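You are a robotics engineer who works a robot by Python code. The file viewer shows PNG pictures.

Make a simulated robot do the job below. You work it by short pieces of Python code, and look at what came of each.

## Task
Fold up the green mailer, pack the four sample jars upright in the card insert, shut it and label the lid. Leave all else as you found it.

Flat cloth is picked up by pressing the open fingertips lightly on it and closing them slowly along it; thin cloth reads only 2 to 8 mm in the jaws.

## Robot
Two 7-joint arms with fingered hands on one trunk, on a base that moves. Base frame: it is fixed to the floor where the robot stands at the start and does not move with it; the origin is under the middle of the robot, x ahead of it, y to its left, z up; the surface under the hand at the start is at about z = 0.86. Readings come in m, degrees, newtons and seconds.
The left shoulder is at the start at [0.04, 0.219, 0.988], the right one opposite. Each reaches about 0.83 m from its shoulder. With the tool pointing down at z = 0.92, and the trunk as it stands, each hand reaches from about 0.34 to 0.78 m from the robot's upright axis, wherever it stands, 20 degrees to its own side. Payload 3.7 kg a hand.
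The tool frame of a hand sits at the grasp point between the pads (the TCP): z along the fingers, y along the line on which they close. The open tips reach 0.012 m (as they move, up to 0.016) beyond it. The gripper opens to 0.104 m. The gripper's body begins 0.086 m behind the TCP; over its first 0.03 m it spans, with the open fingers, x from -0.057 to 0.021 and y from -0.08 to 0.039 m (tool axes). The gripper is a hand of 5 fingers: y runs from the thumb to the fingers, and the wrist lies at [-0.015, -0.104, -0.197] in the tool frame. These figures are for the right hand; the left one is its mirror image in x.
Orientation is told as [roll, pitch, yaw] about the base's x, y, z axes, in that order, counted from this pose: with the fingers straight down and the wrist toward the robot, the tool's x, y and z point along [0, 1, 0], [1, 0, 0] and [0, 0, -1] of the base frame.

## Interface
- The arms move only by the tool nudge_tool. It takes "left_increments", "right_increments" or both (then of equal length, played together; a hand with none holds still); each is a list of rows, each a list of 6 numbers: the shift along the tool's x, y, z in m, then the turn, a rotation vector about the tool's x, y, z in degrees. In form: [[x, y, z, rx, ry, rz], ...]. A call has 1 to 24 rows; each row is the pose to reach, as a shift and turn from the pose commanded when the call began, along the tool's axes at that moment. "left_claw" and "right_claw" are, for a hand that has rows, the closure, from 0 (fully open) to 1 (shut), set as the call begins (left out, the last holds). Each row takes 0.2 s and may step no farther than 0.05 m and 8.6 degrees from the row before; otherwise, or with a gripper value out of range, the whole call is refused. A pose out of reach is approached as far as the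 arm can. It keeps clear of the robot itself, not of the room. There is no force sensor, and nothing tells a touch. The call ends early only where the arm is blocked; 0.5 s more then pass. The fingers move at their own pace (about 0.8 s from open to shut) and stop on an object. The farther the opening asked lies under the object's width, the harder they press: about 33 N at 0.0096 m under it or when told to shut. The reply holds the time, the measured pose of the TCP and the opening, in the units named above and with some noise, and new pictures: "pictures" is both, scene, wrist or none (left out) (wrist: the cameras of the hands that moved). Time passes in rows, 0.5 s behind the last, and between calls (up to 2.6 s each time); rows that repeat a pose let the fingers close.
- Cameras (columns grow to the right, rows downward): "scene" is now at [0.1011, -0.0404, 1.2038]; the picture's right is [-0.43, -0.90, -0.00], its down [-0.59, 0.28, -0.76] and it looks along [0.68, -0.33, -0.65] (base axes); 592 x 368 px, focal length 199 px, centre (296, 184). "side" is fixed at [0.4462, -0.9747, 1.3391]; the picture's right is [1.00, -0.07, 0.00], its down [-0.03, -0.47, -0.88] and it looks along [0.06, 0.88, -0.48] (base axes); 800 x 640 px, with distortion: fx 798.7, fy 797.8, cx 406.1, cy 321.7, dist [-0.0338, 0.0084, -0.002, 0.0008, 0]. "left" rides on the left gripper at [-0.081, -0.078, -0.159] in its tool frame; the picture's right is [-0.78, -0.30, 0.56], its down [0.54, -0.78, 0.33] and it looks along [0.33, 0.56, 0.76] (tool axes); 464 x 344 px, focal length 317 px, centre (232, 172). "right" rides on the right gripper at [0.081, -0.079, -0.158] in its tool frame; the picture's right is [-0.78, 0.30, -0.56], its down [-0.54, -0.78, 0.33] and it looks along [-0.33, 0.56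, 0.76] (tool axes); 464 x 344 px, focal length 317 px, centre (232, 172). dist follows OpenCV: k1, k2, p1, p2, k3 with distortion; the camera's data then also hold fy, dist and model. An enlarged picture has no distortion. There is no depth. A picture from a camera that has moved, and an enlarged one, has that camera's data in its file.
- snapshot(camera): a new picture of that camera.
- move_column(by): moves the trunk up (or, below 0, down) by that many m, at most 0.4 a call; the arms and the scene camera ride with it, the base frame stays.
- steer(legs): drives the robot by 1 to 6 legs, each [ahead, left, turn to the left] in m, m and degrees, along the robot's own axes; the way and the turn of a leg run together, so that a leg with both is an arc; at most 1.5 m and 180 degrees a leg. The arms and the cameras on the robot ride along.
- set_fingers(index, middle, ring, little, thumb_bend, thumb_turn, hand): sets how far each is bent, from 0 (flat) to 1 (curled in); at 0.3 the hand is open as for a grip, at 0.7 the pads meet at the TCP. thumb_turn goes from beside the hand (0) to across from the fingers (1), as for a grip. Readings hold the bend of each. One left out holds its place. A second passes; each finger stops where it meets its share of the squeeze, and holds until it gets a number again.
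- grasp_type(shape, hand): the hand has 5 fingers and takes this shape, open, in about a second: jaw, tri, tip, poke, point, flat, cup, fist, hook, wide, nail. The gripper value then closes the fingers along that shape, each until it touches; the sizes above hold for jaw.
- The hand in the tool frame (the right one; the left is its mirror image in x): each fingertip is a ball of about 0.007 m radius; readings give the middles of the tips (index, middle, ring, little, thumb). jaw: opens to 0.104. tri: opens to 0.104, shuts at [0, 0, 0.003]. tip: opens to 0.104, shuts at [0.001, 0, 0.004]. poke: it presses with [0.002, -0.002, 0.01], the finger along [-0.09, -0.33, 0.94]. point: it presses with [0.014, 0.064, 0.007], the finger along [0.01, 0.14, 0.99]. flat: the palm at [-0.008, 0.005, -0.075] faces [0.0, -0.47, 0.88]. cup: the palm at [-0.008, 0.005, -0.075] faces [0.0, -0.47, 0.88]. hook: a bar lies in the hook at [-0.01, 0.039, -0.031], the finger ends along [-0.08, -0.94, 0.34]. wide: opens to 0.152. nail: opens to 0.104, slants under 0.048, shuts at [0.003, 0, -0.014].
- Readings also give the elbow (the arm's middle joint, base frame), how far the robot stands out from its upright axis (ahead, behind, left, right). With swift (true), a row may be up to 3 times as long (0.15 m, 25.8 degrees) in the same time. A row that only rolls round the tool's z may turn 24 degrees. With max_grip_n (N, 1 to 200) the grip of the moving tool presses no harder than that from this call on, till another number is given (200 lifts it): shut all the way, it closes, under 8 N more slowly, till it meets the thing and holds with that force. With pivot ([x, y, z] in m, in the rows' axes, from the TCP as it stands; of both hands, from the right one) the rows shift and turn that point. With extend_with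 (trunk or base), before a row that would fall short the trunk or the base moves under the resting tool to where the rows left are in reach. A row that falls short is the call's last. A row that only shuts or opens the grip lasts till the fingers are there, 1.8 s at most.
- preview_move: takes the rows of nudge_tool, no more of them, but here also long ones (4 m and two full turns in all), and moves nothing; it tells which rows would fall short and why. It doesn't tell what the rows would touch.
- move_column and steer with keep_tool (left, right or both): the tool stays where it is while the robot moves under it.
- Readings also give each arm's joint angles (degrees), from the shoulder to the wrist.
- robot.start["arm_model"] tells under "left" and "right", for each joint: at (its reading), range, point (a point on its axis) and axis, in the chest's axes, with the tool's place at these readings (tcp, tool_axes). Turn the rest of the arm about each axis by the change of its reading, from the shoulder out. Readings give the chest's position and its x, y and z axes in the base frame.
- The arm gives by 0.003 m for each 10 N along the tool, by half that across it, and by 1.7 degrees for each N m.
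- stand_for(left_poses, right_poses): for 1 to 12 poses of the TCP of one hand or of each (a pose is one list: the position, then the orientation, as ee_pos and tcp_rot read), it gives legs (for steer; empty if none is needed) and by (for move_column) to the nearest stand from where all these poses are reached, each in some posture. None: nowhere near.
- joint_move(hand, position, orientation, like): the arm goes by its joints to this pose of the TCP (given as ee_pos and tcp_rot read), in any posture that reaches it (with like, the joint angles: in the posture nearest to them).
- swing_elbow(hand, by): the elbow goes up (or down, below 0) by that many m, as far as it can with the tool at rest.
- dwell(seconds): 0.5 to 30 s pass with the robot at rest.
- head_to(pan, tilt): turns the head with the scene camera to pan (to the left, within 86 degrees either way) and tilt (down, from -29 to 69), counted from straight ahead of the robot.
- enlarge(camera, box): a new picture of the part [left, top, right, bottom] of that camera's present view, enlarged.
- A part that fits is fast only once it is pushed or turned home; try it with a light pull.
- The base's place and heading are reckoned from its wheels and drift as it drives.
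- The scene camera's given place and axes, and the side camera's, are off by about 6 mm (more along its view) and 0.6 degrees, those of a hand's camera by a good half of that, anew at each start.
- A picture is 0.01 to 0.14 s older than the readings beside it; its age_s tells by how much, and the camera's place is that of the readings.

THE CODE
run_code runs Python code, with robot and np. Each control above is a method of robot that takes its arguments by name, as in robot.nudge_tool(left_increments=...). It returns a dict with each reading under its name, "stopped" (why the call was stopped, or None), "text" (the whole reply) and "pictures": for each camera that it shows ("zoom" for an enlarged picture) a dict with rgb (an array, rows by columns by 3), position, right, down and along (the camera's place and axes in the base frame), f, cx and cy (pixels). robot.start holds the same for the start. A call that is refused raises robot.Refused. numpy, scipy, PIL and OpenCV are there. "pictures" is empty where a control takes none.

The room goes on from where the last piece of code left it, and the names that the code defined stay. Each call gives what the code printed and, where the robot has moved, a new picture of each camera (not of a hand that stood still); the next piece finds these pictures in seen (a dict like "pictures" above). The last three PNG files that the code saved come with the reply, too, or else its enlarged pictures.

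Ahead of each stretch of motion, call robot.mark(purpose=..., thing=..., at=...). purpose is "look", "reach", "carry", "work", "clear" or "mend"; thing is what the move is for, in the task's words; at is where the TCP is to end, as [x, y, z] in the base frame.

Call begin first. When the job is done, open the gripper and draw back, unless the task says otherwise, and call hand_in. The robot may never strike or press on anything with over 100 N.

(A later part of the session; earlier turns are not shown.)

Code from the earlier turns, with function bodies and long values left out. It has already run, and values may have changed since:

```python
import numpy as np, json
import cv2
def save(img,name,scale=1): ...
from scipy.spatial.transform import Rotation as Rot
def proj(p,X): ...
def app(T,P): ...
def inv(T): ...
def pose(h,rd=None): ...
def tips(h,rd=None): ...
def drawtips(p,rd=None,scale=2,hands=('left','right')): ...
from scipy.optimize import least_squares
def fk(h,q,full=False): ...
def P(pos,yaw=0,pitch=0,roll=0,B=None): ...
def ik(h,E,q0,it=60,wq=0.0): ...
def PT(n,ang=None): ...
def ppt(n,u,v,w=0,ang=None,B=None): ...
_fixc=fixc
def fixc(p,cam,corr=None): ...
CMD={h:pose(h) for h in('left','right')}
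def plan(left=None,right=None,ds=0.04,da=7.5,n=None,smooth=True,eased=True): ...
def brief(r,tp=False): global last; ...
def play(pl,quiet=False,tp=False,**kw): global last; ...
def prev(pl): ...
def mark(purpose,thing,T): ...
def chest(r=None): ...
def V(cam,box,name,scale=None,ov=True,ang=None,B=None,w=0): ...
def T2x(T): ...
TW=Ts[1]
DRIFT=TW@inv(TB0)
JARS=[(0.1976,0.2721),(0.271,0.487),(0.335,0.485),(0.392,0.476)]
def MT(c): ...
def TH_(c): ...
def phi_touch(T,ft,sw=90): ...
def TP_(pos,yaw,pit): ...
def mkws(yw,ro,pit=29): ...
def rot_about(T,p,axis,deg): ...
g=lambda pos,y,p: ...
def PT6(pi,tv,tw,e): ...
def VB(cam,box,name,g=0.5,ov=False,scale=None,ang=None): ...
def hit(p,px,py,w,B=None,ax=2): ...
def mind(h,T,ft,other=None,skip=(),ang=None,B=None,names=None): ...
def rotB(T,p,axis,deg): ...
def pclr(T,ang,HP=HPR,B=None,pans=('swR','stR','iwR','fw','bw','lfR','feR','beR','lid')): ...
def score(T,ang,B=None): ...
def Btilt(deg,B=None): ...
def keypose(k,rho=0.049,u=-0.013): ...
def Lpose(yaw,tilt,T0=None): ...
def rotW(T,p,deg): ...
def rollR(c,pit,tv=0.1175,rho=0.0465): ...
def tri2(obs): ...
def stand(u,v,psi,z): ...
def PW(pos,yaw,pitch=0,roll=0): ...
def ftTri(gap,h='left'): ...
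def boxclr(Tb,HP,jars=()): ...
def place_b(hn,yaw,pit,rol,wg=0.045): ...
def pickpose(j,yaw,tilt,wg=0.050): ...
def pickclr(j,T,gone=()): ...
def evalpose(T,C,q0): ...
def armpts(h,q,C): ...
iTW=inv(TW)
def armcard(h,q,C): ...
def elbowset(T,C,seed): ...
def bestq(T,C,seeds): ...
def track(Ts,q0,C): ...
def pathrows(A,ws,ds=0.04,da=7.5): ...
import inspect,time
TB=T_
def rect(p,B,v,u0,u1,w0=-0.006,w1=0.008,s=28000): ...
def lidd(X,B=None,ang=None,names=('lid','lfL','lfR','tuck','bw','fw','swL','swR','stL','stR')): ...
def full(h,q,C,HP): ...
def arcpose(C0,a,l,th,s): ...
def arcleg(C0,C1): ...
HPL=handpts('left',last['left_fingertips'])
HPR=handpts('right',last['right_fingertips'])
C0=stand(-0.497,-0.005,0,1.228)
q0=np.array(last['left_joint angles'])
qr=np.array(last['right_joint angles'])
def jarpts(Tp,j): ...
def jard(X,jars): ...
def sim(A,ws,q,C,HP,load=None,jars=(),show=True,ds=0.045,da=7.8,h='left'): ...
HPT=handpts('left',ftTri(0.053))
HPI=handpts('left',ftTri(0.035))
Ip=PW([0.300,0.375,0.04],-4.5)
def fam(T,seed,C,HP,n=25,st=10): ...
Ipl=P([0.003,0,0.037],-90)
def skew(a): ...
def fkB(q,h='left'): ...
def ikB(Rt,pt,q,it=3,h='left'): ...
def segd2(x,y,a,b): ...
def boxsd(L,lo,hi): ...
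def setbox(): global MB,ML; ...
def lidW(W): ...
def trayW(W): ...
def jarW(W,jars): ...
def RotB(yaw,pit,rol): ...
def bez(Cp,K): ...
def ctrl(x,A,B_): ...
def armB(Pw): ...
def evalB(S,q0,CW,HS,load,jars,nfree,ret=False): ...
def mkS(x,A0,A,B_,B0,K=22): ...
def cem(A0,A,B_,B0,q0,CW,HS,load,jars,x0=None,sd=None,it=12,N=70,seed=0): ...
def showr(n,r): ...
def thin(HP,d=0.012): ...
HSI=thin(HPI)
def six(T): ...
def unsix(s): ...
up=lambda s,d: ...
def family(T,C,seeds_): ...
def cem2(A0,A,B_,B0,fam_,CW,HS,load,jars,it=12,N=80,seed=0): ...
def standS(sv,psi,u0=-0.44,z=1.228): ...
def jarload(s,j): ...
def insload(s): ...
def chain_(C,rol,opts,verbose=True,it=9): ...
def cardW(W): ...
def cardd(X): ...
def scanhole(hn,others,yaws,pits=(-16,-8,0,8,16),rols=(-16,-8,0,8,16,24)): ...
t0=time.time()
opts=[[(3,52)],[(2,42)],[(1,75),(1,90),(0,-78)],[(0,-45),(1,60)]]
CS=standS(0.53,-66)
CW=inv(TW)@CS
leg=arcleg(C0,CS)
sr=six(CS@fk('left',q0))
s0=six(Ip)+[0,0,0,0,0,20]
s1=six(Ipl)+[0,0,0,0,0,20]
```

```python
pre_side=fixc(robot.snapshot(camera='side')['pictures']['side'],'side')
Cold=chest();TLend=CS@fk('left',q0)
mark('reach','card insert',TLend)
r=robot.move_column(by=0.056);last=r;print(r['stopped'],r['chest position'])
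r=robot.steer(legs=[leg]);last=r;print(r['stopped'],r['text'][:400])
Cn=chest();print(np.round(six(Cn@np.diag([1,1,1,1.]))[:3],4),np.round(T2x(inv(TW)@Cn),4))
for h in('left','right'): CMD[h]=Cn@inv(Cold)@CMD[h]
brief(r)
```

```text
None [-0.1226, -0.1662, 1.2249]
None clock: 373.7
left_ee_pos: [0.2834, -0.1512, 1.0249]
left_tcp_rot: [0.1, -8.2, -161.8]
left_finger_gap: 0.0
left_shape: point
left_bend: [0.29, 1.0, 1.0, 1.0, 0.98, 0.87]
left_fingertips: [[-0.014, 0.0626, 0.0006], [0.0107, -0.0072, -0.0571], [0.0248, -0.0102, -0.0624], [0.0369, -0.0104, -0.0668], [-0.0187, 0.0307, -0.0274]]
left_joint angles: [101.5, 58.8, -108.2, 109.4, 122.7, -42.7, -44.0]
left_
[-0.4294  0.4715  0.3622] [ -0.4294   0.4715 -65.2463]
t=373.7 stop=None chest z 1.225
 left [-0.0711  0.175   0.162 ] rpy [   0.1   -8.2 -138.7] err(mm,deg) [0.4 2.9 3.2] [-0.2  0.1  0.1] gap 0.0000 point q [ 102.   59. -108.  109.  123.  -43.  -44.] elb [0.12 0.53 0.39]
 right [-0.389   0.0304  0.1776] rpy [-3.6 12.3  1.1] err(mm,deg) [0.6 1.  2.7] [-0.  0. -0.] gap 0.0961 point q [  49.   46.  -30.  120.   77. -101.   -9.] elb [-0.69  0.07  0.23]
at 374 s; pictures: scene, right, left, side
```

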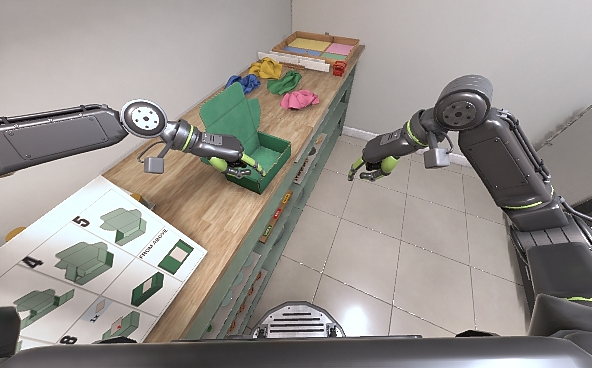

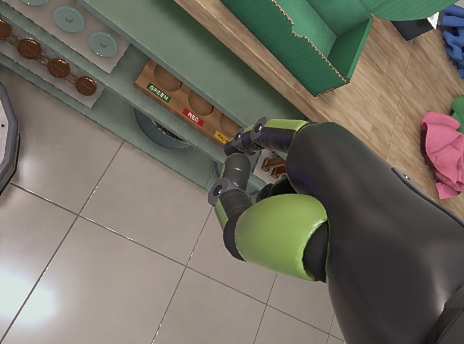

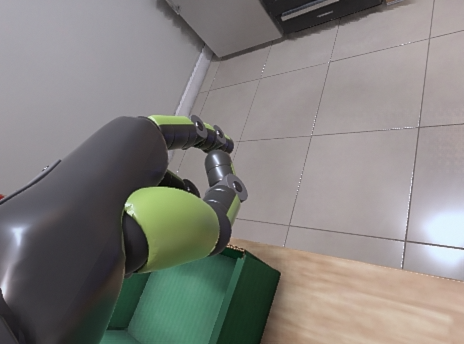

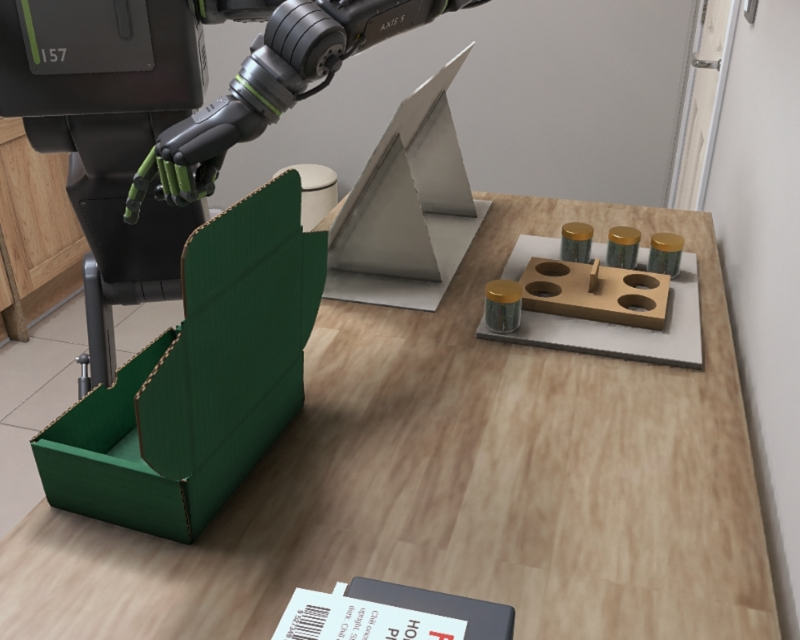

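```python
p1=VB('scene',[190,75,310,205],'a.png',0.6,ov=True)
p3=VB('left',[140,225,300,344],'b.png',0.6,ov=True)
p4=VB('right',[200,0,400,110],'c.png',0.6,ov=True)
```

```text
at 374 s; pictures: a.png, b.png, c.png
```

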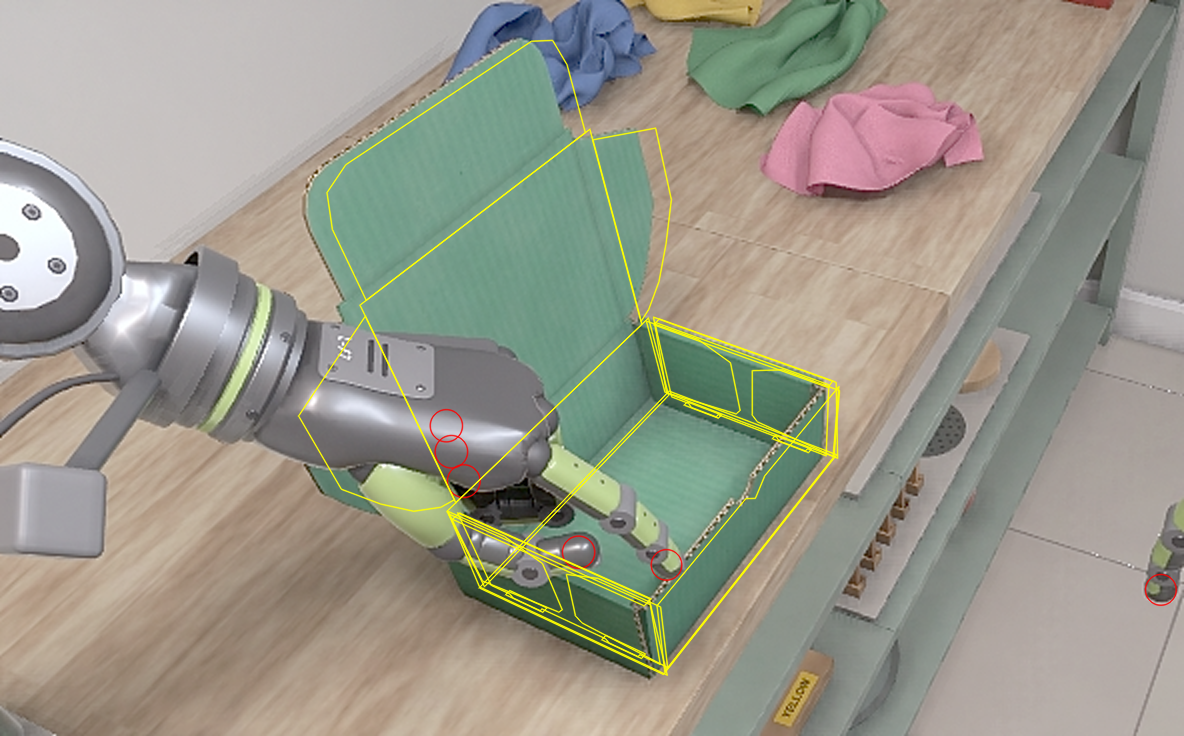

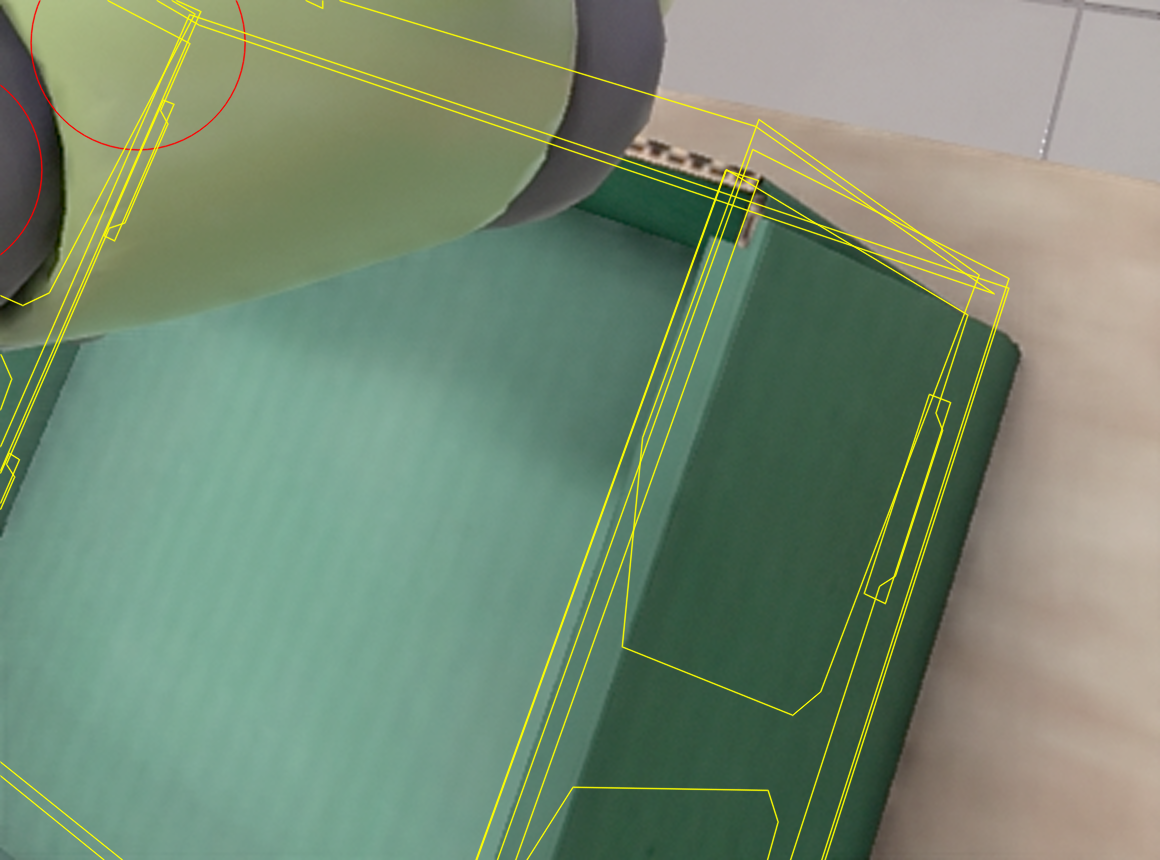

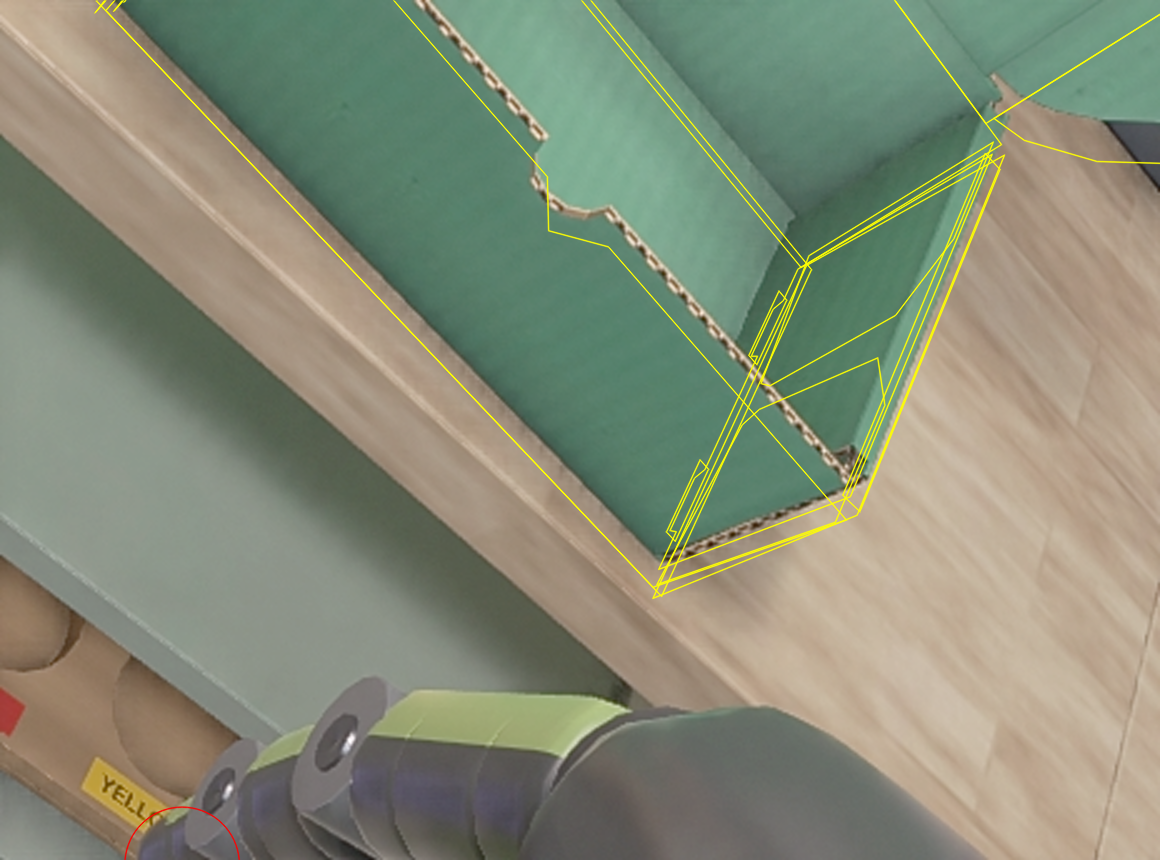

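```python
p2=V('side',[90,130,250,258],'a.png',ov='t')
p5=V('scene',[60,150,260,350],'b.png',ov=False)
print(np.round(proj(p5,app(TW,[[-0.086,0.311,0],[0.062,0.299,0.265],[0.107,0.3,0]]))*2))
```

```text
[[768. 381.]
 [389.  82.]
 [592. 275.]]
at 374 s; pictures: a.png, b.png
```

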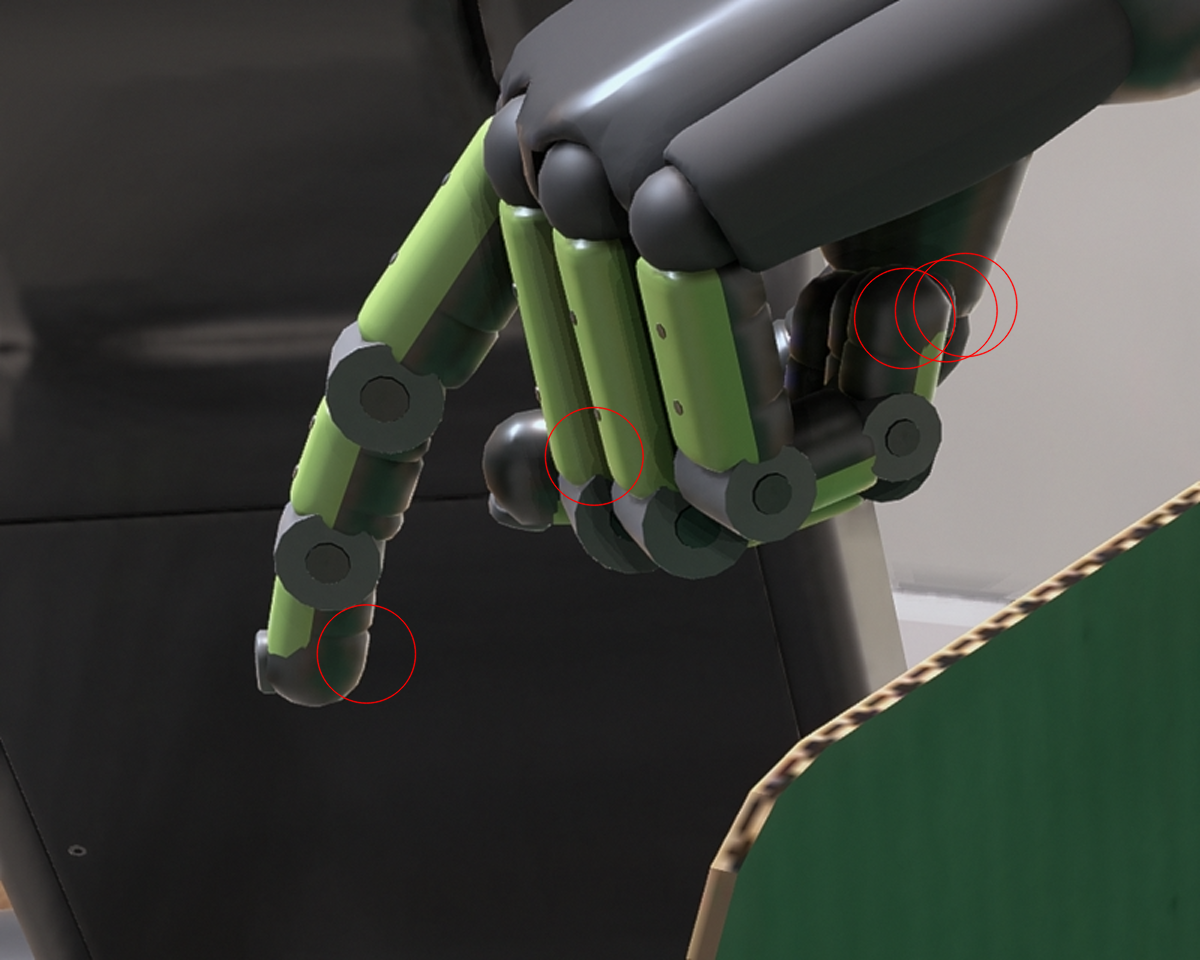

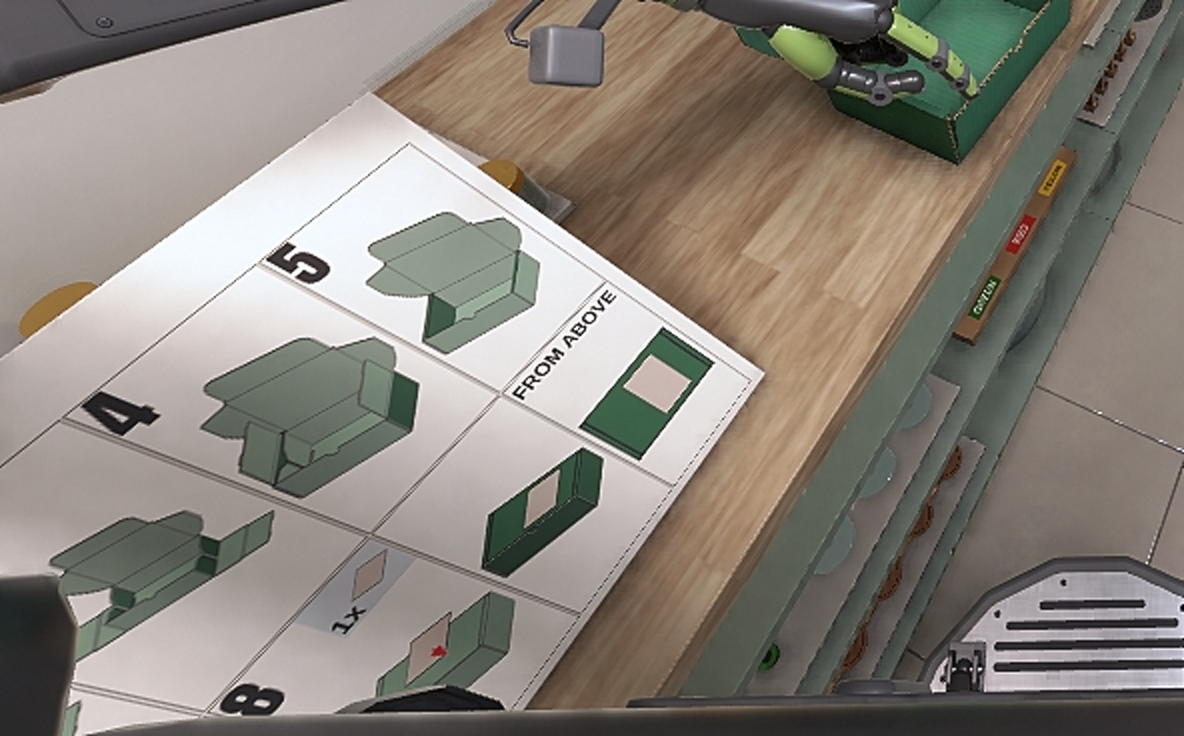

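```python
def Dm(x):
    D=np.eye(4);D[:3,:3]=Rot.from_euler('z',x[2],degrees=True).as_matrix();D[:2,3]=x[:2];return TB@D@inv(TB)
def fitdrift(robo,sidep,apply=False,prior=0.8):
    """robo: (p,px,py,X in base frame as now believed,weight); sidep: (p,px,py,X of the robot,weight)"""
    global TW,TB,DRIFT,iTW
    def res(p,px,py,X,w):
        d=(X-p['position'])@p['along'];return w*(proj(p,X)[0]-np.array([px,py])/p['scale'])/p['f']*d/0.001
    def f(x):
        D=Dm(x);return np.r_[np.concatenate([res(p,a,b,app(D,X),w) for p,a,b,X,w in robo]+[res(p,a,b,app(inv(D),X),w) for p,a,b,X,w in sidep]),x[2]/prior]
    s=least_squares(f,np.zeros(3),loss='soft_l1',x_scale=[.003,.003,1]);print(np.round(s.x,4),np.round(s.fun,1))
    if apply:
        D=Dm(s.x);TW,TB,DRIFT=D@TW,D@TB,D@DRIFT;iTW=inv(TW);setbox()
    return s.x
bp=lambda *a:ppt(*a,None,TB) if False else app(TB@PT(a[0]),np.array(a[1:],float))
tl=tips('left')
robo=[(p1,651,679,bp('base',-0.0725,0.1088,-0.002),0.7),(p1,571,128,bp('lid',0.28,-0.097,0),0.4),(p1,343,303,bp('lid',0.28,0.097,0),0.4),
 (p3,1021,352,bp('base',-0.0705,0.1092,-0.002),1),(p3,765,178,bp('fw',-0.1397,0.1051,-0.0028),1),
 (p4,667,565,bp('base',-0.0725,-0.1085,-0.002),0.7),(p4,868,480,bp('swR',-0.0732,-0.1768,-0.0028),0.7),
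 (p5,369,92,app(TW,np.array([0.062,0.299,0.265])),0.2),(p5,765,374,app(TW,np.array([-0.086,0.311,0])),0.2)]
sidep=[(p2,316,657,tl[0],1),(p2,531,458,tl[4],0.7)]
x=fitdrift(robo,sidep,True)
print(np.round(T2x(inv(TW)@chest()),4))
p1=VB('scene',[190,75,310,205],'a.png',0.6,ov=True)
```

```text
[0.0092 0.0045 0.8026] [-0.4 -1.1 -0.4  0.1 -0.6  0.5  0.1  0.8 -0.3 -1.3 -1.3  0.2 -0.2  0.6  0.5 -0.6 -0.8  1.3 -0.6 -0.4  1.  -0.1  1. ]
[ -0.4317   0.473  -66.0489]
at 374 s; pictures: a.png
```

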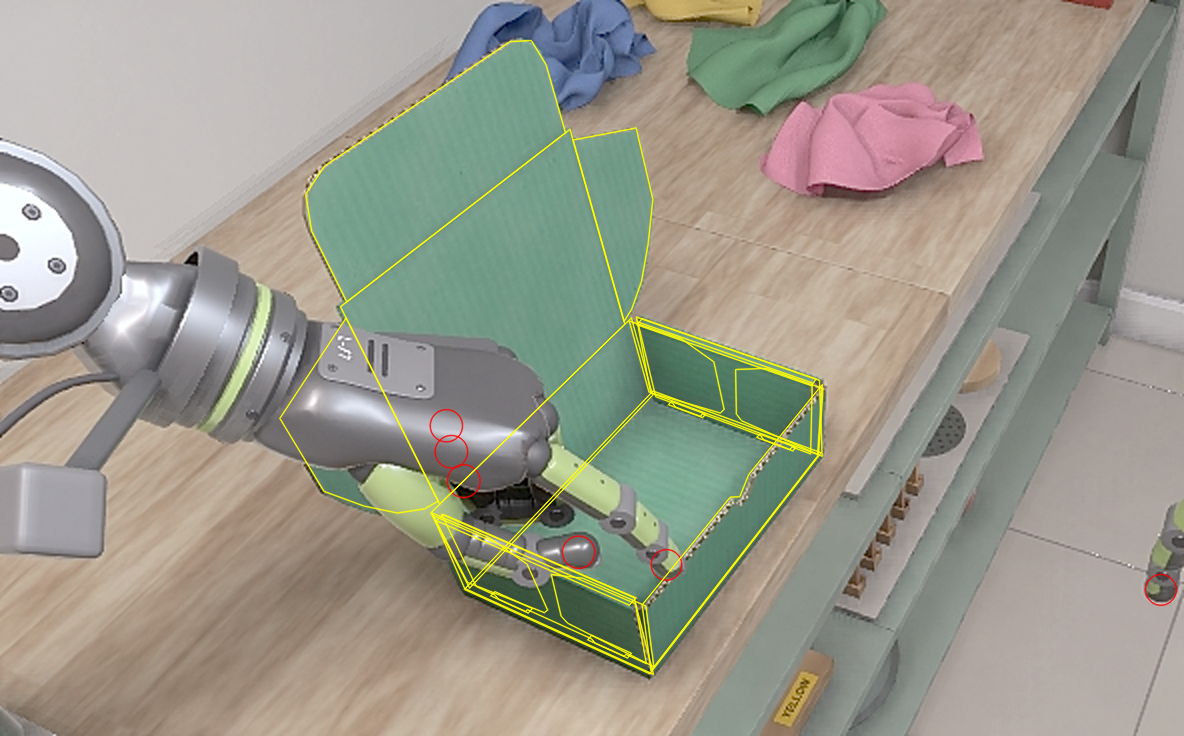

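```python
def polyline(im,p,W,col=(255,255,0),closed=True,B=None):
    xy=(proj(p,app(TW if B is None else B,np.array(W,float)))*p['scale']*16).round().astype(np.int32);cv2.polylines(im,[xy],closed,col,1,cv2.LINE_AA,4)
def circ(c,r,w,n=32):
    a=np.linspace(0,2*np.pi,n,endpoint=False);return np.c_[c[0]+r*np.cos(a),c[1]+r*np.sin(a),np.full(n,w)]
def fr(u,v,w,yaw):
    T=np.eye(4);T[:3,:3]=Rot.from_euler('z',yaw,degrees=True).as_matrix();T[:3,3]=[u,v,w];return T
INS=dict(L=0.187,W=0.127,H=0.019,hx=0.058,hy=0.0325,r=0.024,tw=0.05,tt=0.0055,th=0.047)
def drawins(im,p,B,col=(255,0,255)):
    """B: frame under the insert's middle, x along its length"""
    a,b,H=INS['L']/2,INS['W']/2,INS['H']
    for z in (0,H): polyline(im,p,[(-a,-b,z),(a,-b,z),(a,b,z),(-a,b,z)],col,B=B)
    for sx in(-1,1):
        for sy in(-1,1): polyline(im,p,circ((sx*INS['hx'],sy*INS['hy']),INS['r'],H),col,B=B)
        x=sx*INS['tt']/2;polyline(im,p,[(x,-INS['tw']/2,H),(x,INS['tw']/2,H),(x,INS['tw']/2,INS['th']),(x,-INS['tw']/2,INS['th'])],col,B=B)
def drawjar(im,p,c,w0=0.005,B=None,col=(0,255,255)):
    for w in (w0,w0+0.052): polyline(im,p,circ(c,0.022,w),col,B=B)
def VI(cam,box,name,g=0.7,ins=None,jars=(),tipsov=True):
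    p=VB(cam,box,name,g);im=drawtips(p,scale=p['scale']) if tipsov else cv2.resize(p['rgb'],None,fx=p['scale'],fy=p['scale'],interpolation=cv2.INTER_CUBIC)
    im=np.ascontiguousarray(im)
    if ins is not None: drawins(im,p,ins)
    for j in jars:
        if j is not None: drawjar(im,p,j)
    save(im,name);return p
TI=TW@fr(0.300,0.375,0.005,-4.5)
p2=VI('side',[470,200,710,380],'a.png',0.8,TI,JARS)
p2b=V('side',[470,200,710,380],'b.png',ov=False)
```

```text
at 374 s; pictures: a.png, b.png
```

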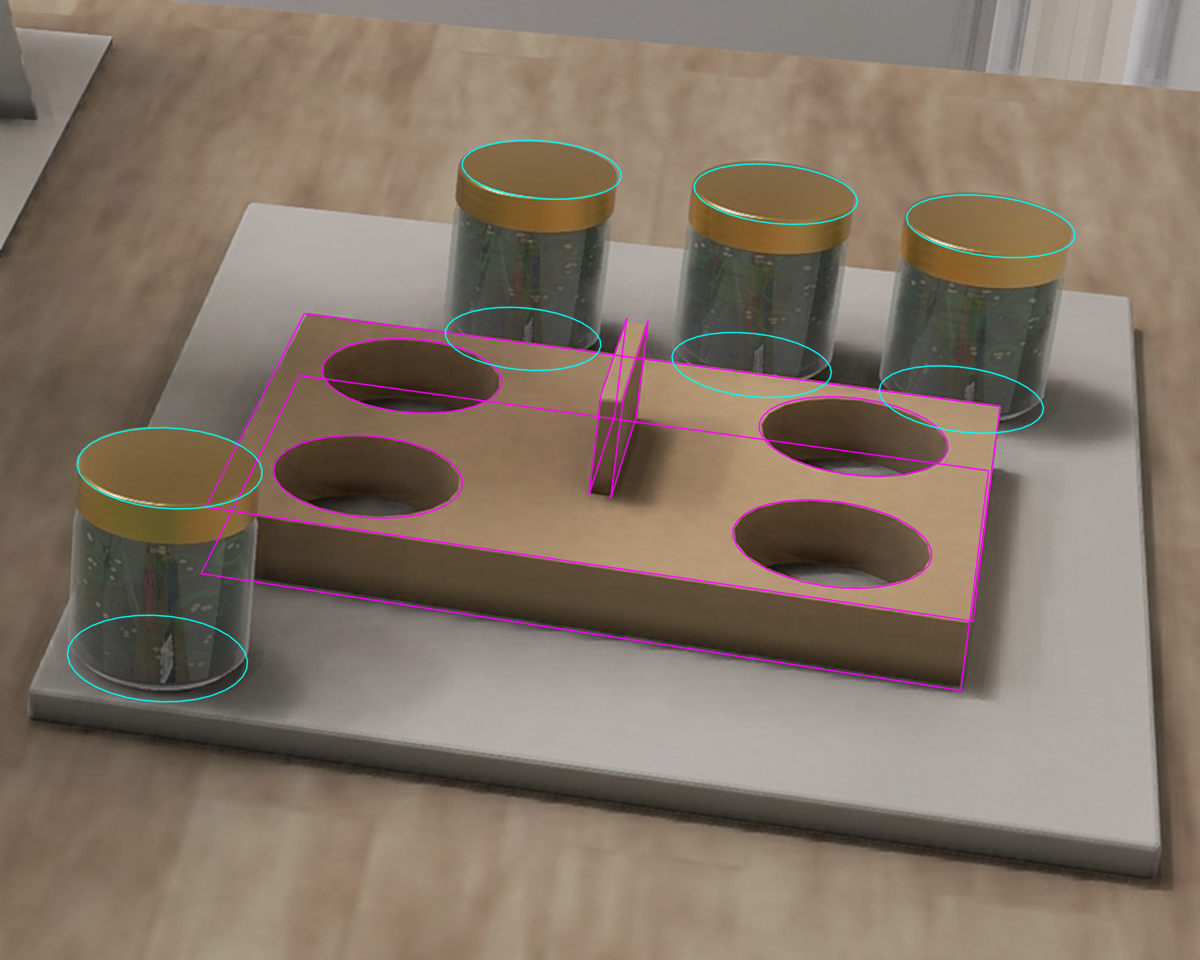

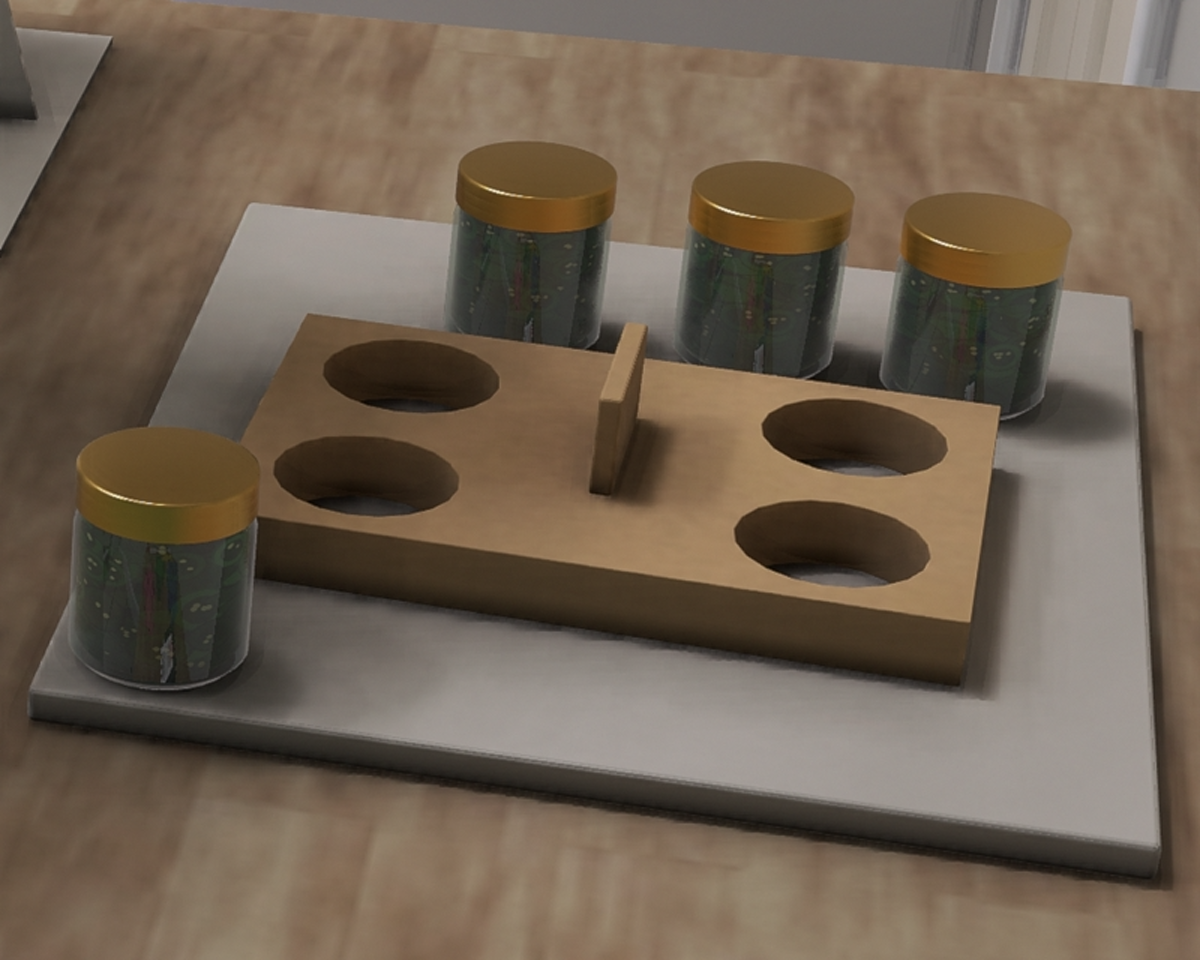

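```python
INS['r']=0.0236
def getq(): return np.array(last['left_joint angles'],float)
def CWn(): return inv(TW)@chest()
def mkplan(r,skip0=2,skip1=3,ds=0.045,da=7.8):
    S=r['S'][skip0:len(r['S'])-skip1];return plan(left=[unsix(s) for s in S[1:]],ds=ds,da=da)
def check(pl,HP,load=None,jars=(),every=2):
    q=getq();C=chest();iC=inv(C);mn=[]
    for i,T in enumerate(pl['left']):
        q,e=ik('left',iC@T,q);f=full('left',q,C,HP);H=app(T,HP[0]);hj=1000*(jard(H,jars)-HP[1]).min() if len(jars) else 999
        lc=[999]*3 if load is None else [1000*cardd(app(T,load)).min(),1000*lidd(app(T,load)).min(),1000*jard(app(T,load),jars).min() if len(jars) else 999]
        mn.append(np.r_[f,hj,lc])
        if i%every==0 or i==len(pl['left'])-1: print(np.round(six(T),3),np.round(q).astype(int),np.round(mn[-1]).astype(int),'e%.0f'%(1000*e))
    print(len(pl['left']),'rows; min armC,armB,hC,hB,mg,hJ,ldC,ldB,ldJ',np.round(np.min(mn,0)).astype(int));return q
s0=np.array([0.2997,0.375,0.0425,-4.5,0,20]);s1=six(P([0.003,0,0.0375],-90,0,20))
sr=six(CMD['left']);best_=None
for sd_ in (0,1,2):
    r=cem(sr,sr+[0,0,0.002,0,0,0],up(s0,0.055),s0,getq(),CWn(),HSI,None,JARS,it=14,seed=sd_);showr('app',r)
    r2=cem(s0,up(s0,0.07),up(s1,0.085),s1,r['q'],CWn(),HSI,insload(s0),JARS,it=12);showr('ins',r2)
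    if best_ is None or r['cost']+r2['cost']<best_[0]: best_=(r['cost']+r2['cost'],r,r2)
r=best_[1];pl=mkplan(r);check(pl,HPI,jars=JARS);prev(pl);
```

```text
app     cost 24.4 rows 19.5 aC 38 aL 99 hC 53/53 mg 12 E 0.0 rate 8 J4 111 J6 43 top 0.29 q [ 106   77 -135   87   51  -71   81]
ins     cost 24.4 rows 21.3 aC 38 aL 71 hC 11/27 mg 12 E 0.0 rate 7 J4 104 J6 44 top 0.35 q [  91   25 -118   80   50  -44   48]
app     cost 24.3 rows 19.4 aC 38 aL 99 hC 27/27 mg 12 E 0.0 rate 10 J4 116 J6 40 top 0.23 q [ 106   77 -135   87   51  -71   81]
ins     cost 25.0 rows 21.8 aC 38 aL 71 hC 11/26 mg 12 E 0.0 rate 7 J4 105 J6 44 top 0.38 q [  91   25 -118   80   49  -44   48]
app     cost 24.4 rows 19.4 aC 37 aL 99 hC 43/43 mg 13 E 0.0 rate 13 J4 123 J6 42 top 0.26 q [ 106   77 -134   87   51  -71   81]
ins     cost 24.6 rows 21.4 aC 37 aL 71 hC 11/27 mg 13 E 0.0 rate 7 J4 103 J6 45 top 0.36 q [  91   25 -117   80   49  -45   47]
[  -0.112    0.135    0.174 -140.909    7.925    0.179] [ 104   60 -109  110  122  -43  -41] [ 64 123  98 106  34 302 999 999 999] e0
[  -0.049    0.143    0.218 -125.617    7.434    1.377] [ 113   68 -111  111  115  -46  -26] [ 79 154 101  85  33 274 999 999 999] e0
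[   0.015    0.147    0.253 -110.381    6.843    2.879] [ 120   73 -112  108  106  -50  -12] [ 82 187 106  70  35 254 999 999 999] e0
[  0.08    0.15    0.277 -95.222   6.066   4.77 ] [ 125   74 -113  104   97  -55    0] [ 86 213 107  83  34 243 999 999 999] e0
[  0.143   0.153   0.285 -80.158   5.119   7.138] [ 127   72 -115   98   87  -59   11] [ 91 227 125 123  32 233 999 999 999] e0
[  0.198   0.164   0.27  -65.201   3.958  10.046] [ 126   71 -118   94   76  -62   24] [ 93 227 143 177  29 211 999 999 999] e0
[  0.24    0.193   0.232 -50.263   2.696  13.236] [ 124   71 -121   93   66  -65   38] [ 87 223 132 173  26 169 999 999 999] e0
[  0.266   0.243   0.186 -35.175   1.547  16.105] [ 121   74 -125   94   58  -71   52] [ 77 219  98 161  22 121 999 999 999] e0
[  0.284   0.306   0.145 -19.903   0.647  18.35 ] [ 118   77 -128   94   53  -77   63] [ 64 229  79 165  19  93 999 999 999] e0
[ 0.298  0.367  0.11  -6.439  0.067 19.831] [ 115   81 -131   92   51  -80   72] [ 53 242  83 194  16  98 999 999 999] e0
[ 0.3    0.375  0.098 -4.5   -0.    20.   ] [ 114   81 -131   91   51  -79   74] [ 50 242  84 198  16  84 999 999 999] e0
20 rows; min armC,armB,hC,hB,mg,hJ,ldC,ldB,ldJ [ 50 123  79  70  16  84 999 999 999]
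20 rows; every row is in reach
left fingertips at the last pose, as now bent (base frame): [[0.813, -0.086, 0.958], [0.75, -0.057, 1.019], [0.752, -0.044, 1.029], [0.756, -0.035, 1.038], [0.779, -0.086, 0.982]]
at 374 s; pictures: scene, side
```

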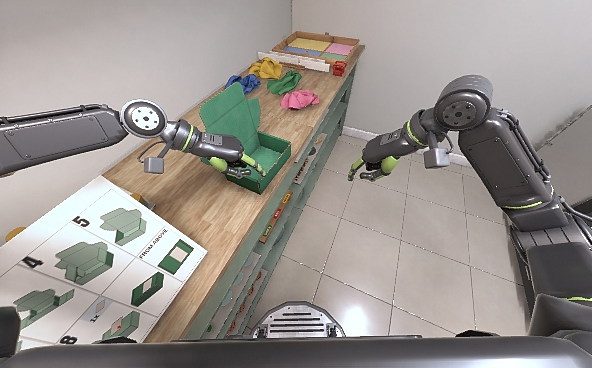

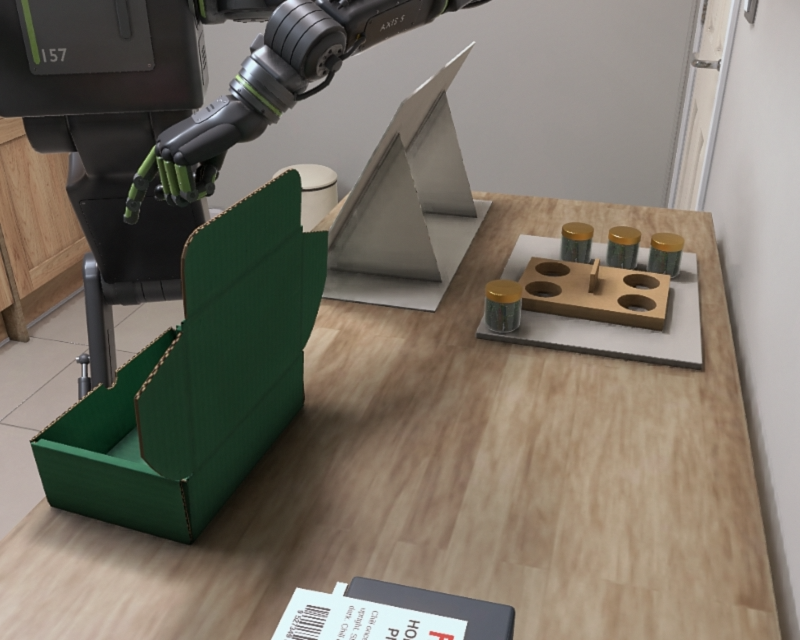

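```python
mark('reach','card insert',unsix(s0))
r_=robot.grasp_type(shape='tri',hand='left');last=r_
play(pl,tp=True,left_claw=0.62,max_grip_n=200)
p3=VI('left',[60,60,400,320],'b.png',0.7,TI,JARS)
p2=VI('side',[470,130,710,330],'a.png',0.8,TI,JARS)
```

```text
t=379.2 stop=None chest z 1.223
 left [0.3216 0.4463 0.0979] rpy [19.7  0.2  0.2] err(mm,deg) [-3.7  2.9  0.4] [-0.3  0.2  0.2] gap 0.0397 tri q [ 109.   83. -124.   92.   50.  -81.   72.] elb [0.1  0.65 0.37]
    bend [0.55, 0.55, 0.95, 0.96, 0.54, 1.0] tips(tool) [[-0.0097, 0.026, 0.0044], [0.0084, 0.0272, 0.0038], [0.0251, -0.0072, -0.0551], [0.0372, -0.0084, -0.0613], [0.0002, -0.0277, 0.0026]]
    tips(box) [[0.3476, 0.4387, 0.0904], [0.3488, 0.4555, 0.0971], [0.3146, 0.4513, 0.1583], [0.3134, 0.4606, 0.1682], [0.2939, 0.4472, 0.0956]]
 right [-0.3969  0.0303  0.1768] rpy [-3.6 12.3  0.3] err(mm,deg) [ 1.5 -0.3  1.9] [-0.  0. -0.] gap 0.0961 point q [  49.   46.  -30.  119.   77. -101.   -9.] elb [-0.7   0.08  0.22]
    bend [0.29, 1.0, 1.0, 1.0, 0.99, 0.87] tips(tool) [[0.0143, 0.062, 0.0003], [-0.01, -0.0072, -0.0575], [-0.025, -0.0086, -0.0619], [-0.0367, -0.0102, -0.0669], [0.0179, 0.0308, -0.0262]]
    tips(box) [[-0.3366, 0.0448, 0.1624], [-0.3915, 0.0239, 0.235], [-0.3917, 0.0092, 0.2405], [-0.3919, -0.0021, 0.2465], [-0.3616, 0.05, 0.1947]]
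at 379 s; pictures: scene, left, side, b.png, a.png
```

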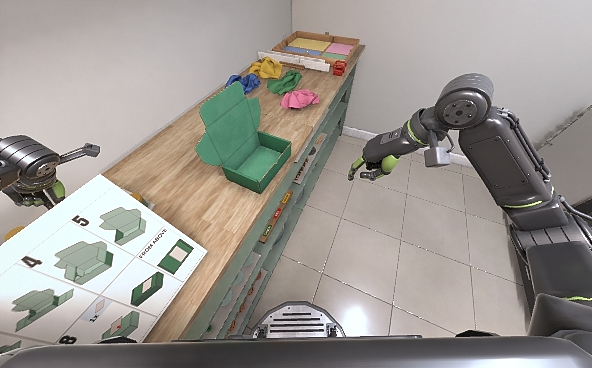

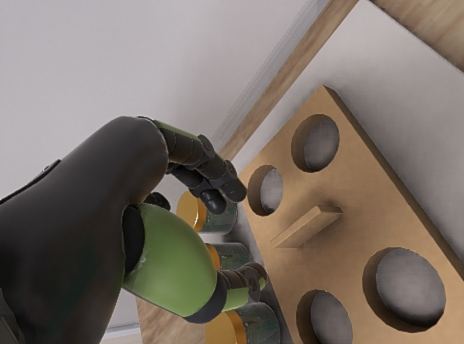

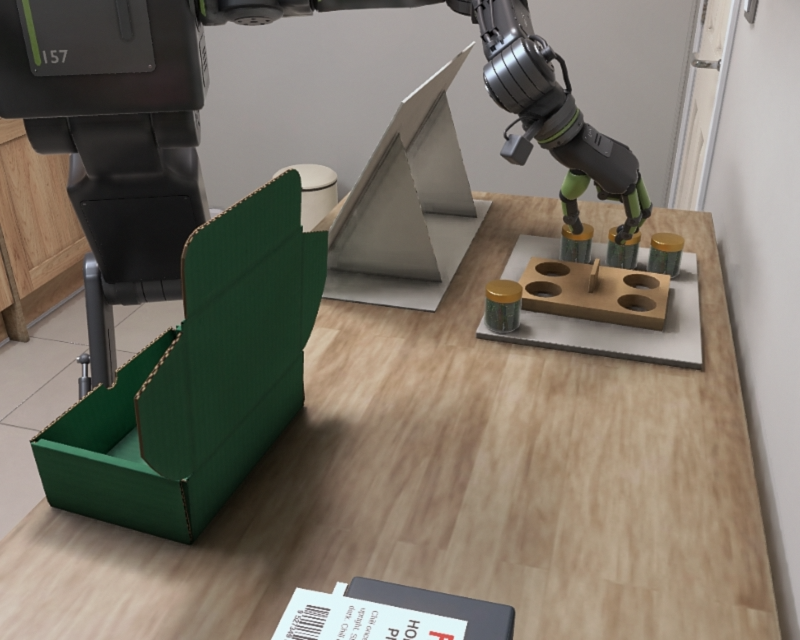

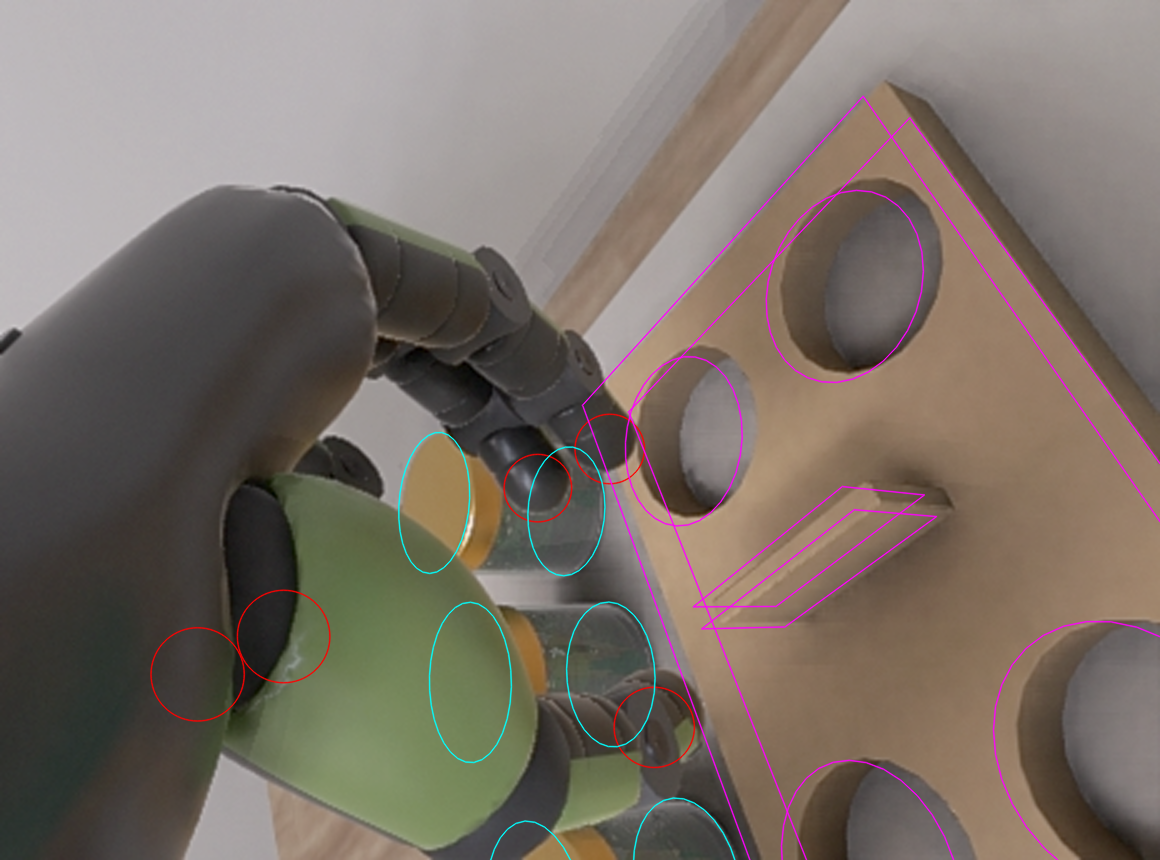

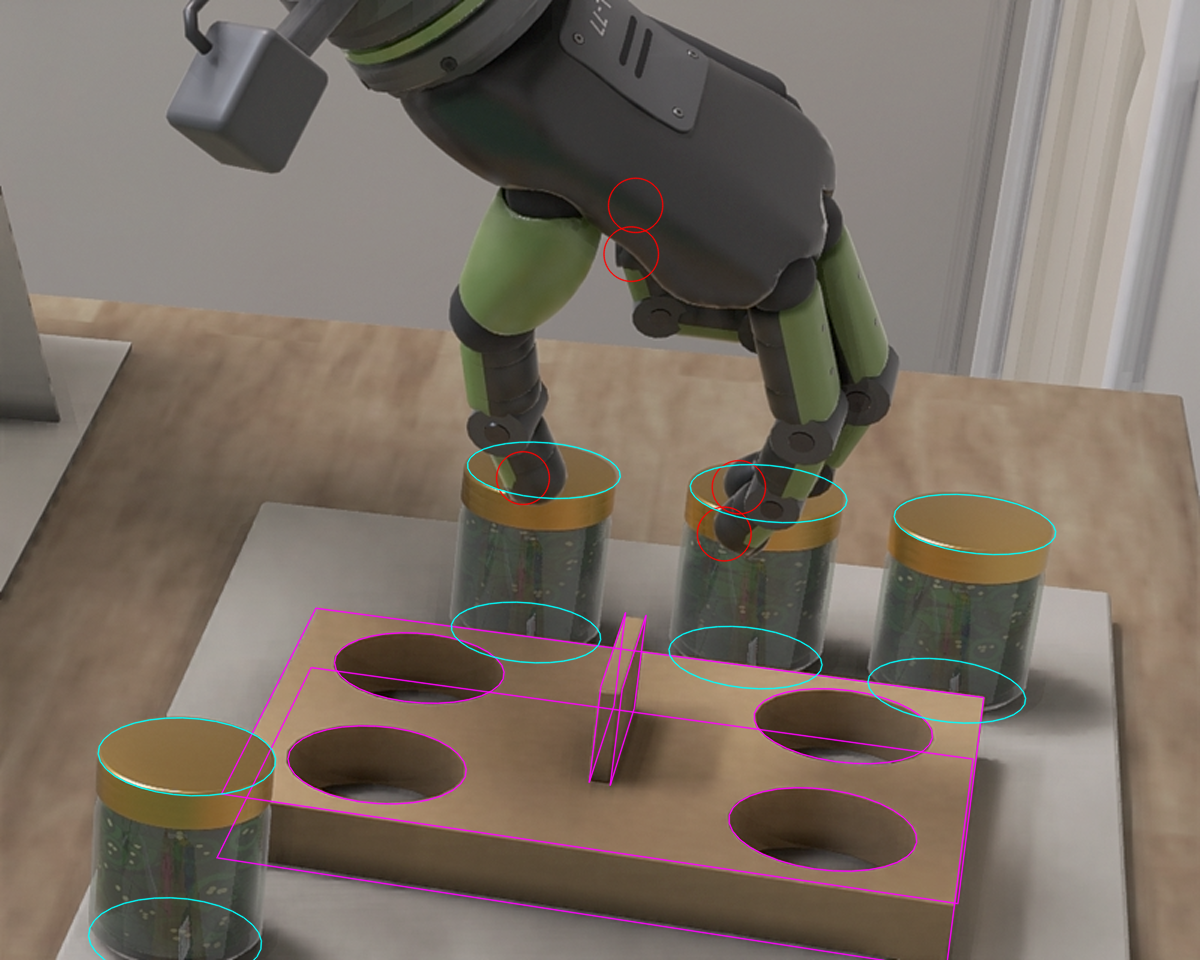

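```python
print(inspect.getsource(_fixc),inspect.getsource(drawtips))
def camT(p):
    T=np.eye(4);T[:3,0]=p['right'];T[:3,1]=p['down'];T[:3,2]=p['along'];T[:3,3]=p['position'];T[:3,:3]=Rot.from_matrix(T[:3,:3]).as_matrix();return T
CIT={h:inv(pose(h,robot.start))@camT(fixc(robot.start['pictures'][h],h)) for h in('left','right')}
print(np.round(CIT['left'],4))
for i in range(4):
    pp=fixc(robot.snapshot(camera='left')['pictures']['left'],'left');Tt=camT(pp)@inv(CIT['left']);print(np.round(six(Tt)-six(CMD['left']),4))
print(full('left',getq(),chest(),HPI),np.round(six(chest()@fk('left',getq()))-six(CMD['left']),4))
p2=V('side',[380,0,580,160],'a.png',ov=False)
```

```text
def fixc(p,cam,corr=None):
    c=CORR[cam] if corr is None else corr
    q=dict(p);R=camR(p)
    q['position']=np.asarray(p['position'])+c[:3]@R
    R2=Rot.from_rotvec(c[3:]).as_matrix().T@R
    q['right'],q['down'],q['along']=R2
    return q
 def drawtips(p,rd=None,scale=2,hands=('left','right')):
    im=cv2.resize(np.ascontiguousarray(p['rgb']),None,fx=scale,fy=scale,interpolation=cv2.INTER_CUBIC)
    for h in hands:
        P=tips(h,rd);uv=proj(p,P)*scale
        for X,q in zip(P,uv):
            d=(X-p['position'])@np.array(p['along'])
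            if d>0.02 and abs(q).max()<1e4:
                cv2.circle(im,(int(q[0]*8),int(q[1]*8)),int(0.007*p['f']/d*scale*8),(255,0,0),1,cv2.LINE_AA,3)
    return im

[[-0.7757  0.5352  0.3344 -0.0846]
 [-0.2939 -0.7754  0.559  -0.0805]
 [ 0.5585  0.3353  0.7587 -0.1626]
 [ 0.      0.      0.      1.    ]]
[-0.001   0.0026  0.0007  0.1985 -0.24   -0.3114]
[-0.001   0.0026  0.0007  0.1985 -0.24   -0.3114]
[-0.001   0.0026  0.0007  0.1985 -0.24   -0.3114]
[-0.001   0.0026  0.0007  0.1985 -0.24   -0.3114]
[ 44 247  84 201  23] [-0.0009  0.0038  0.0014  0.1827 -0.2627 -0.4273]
at 379 s; pictures: a.png
```

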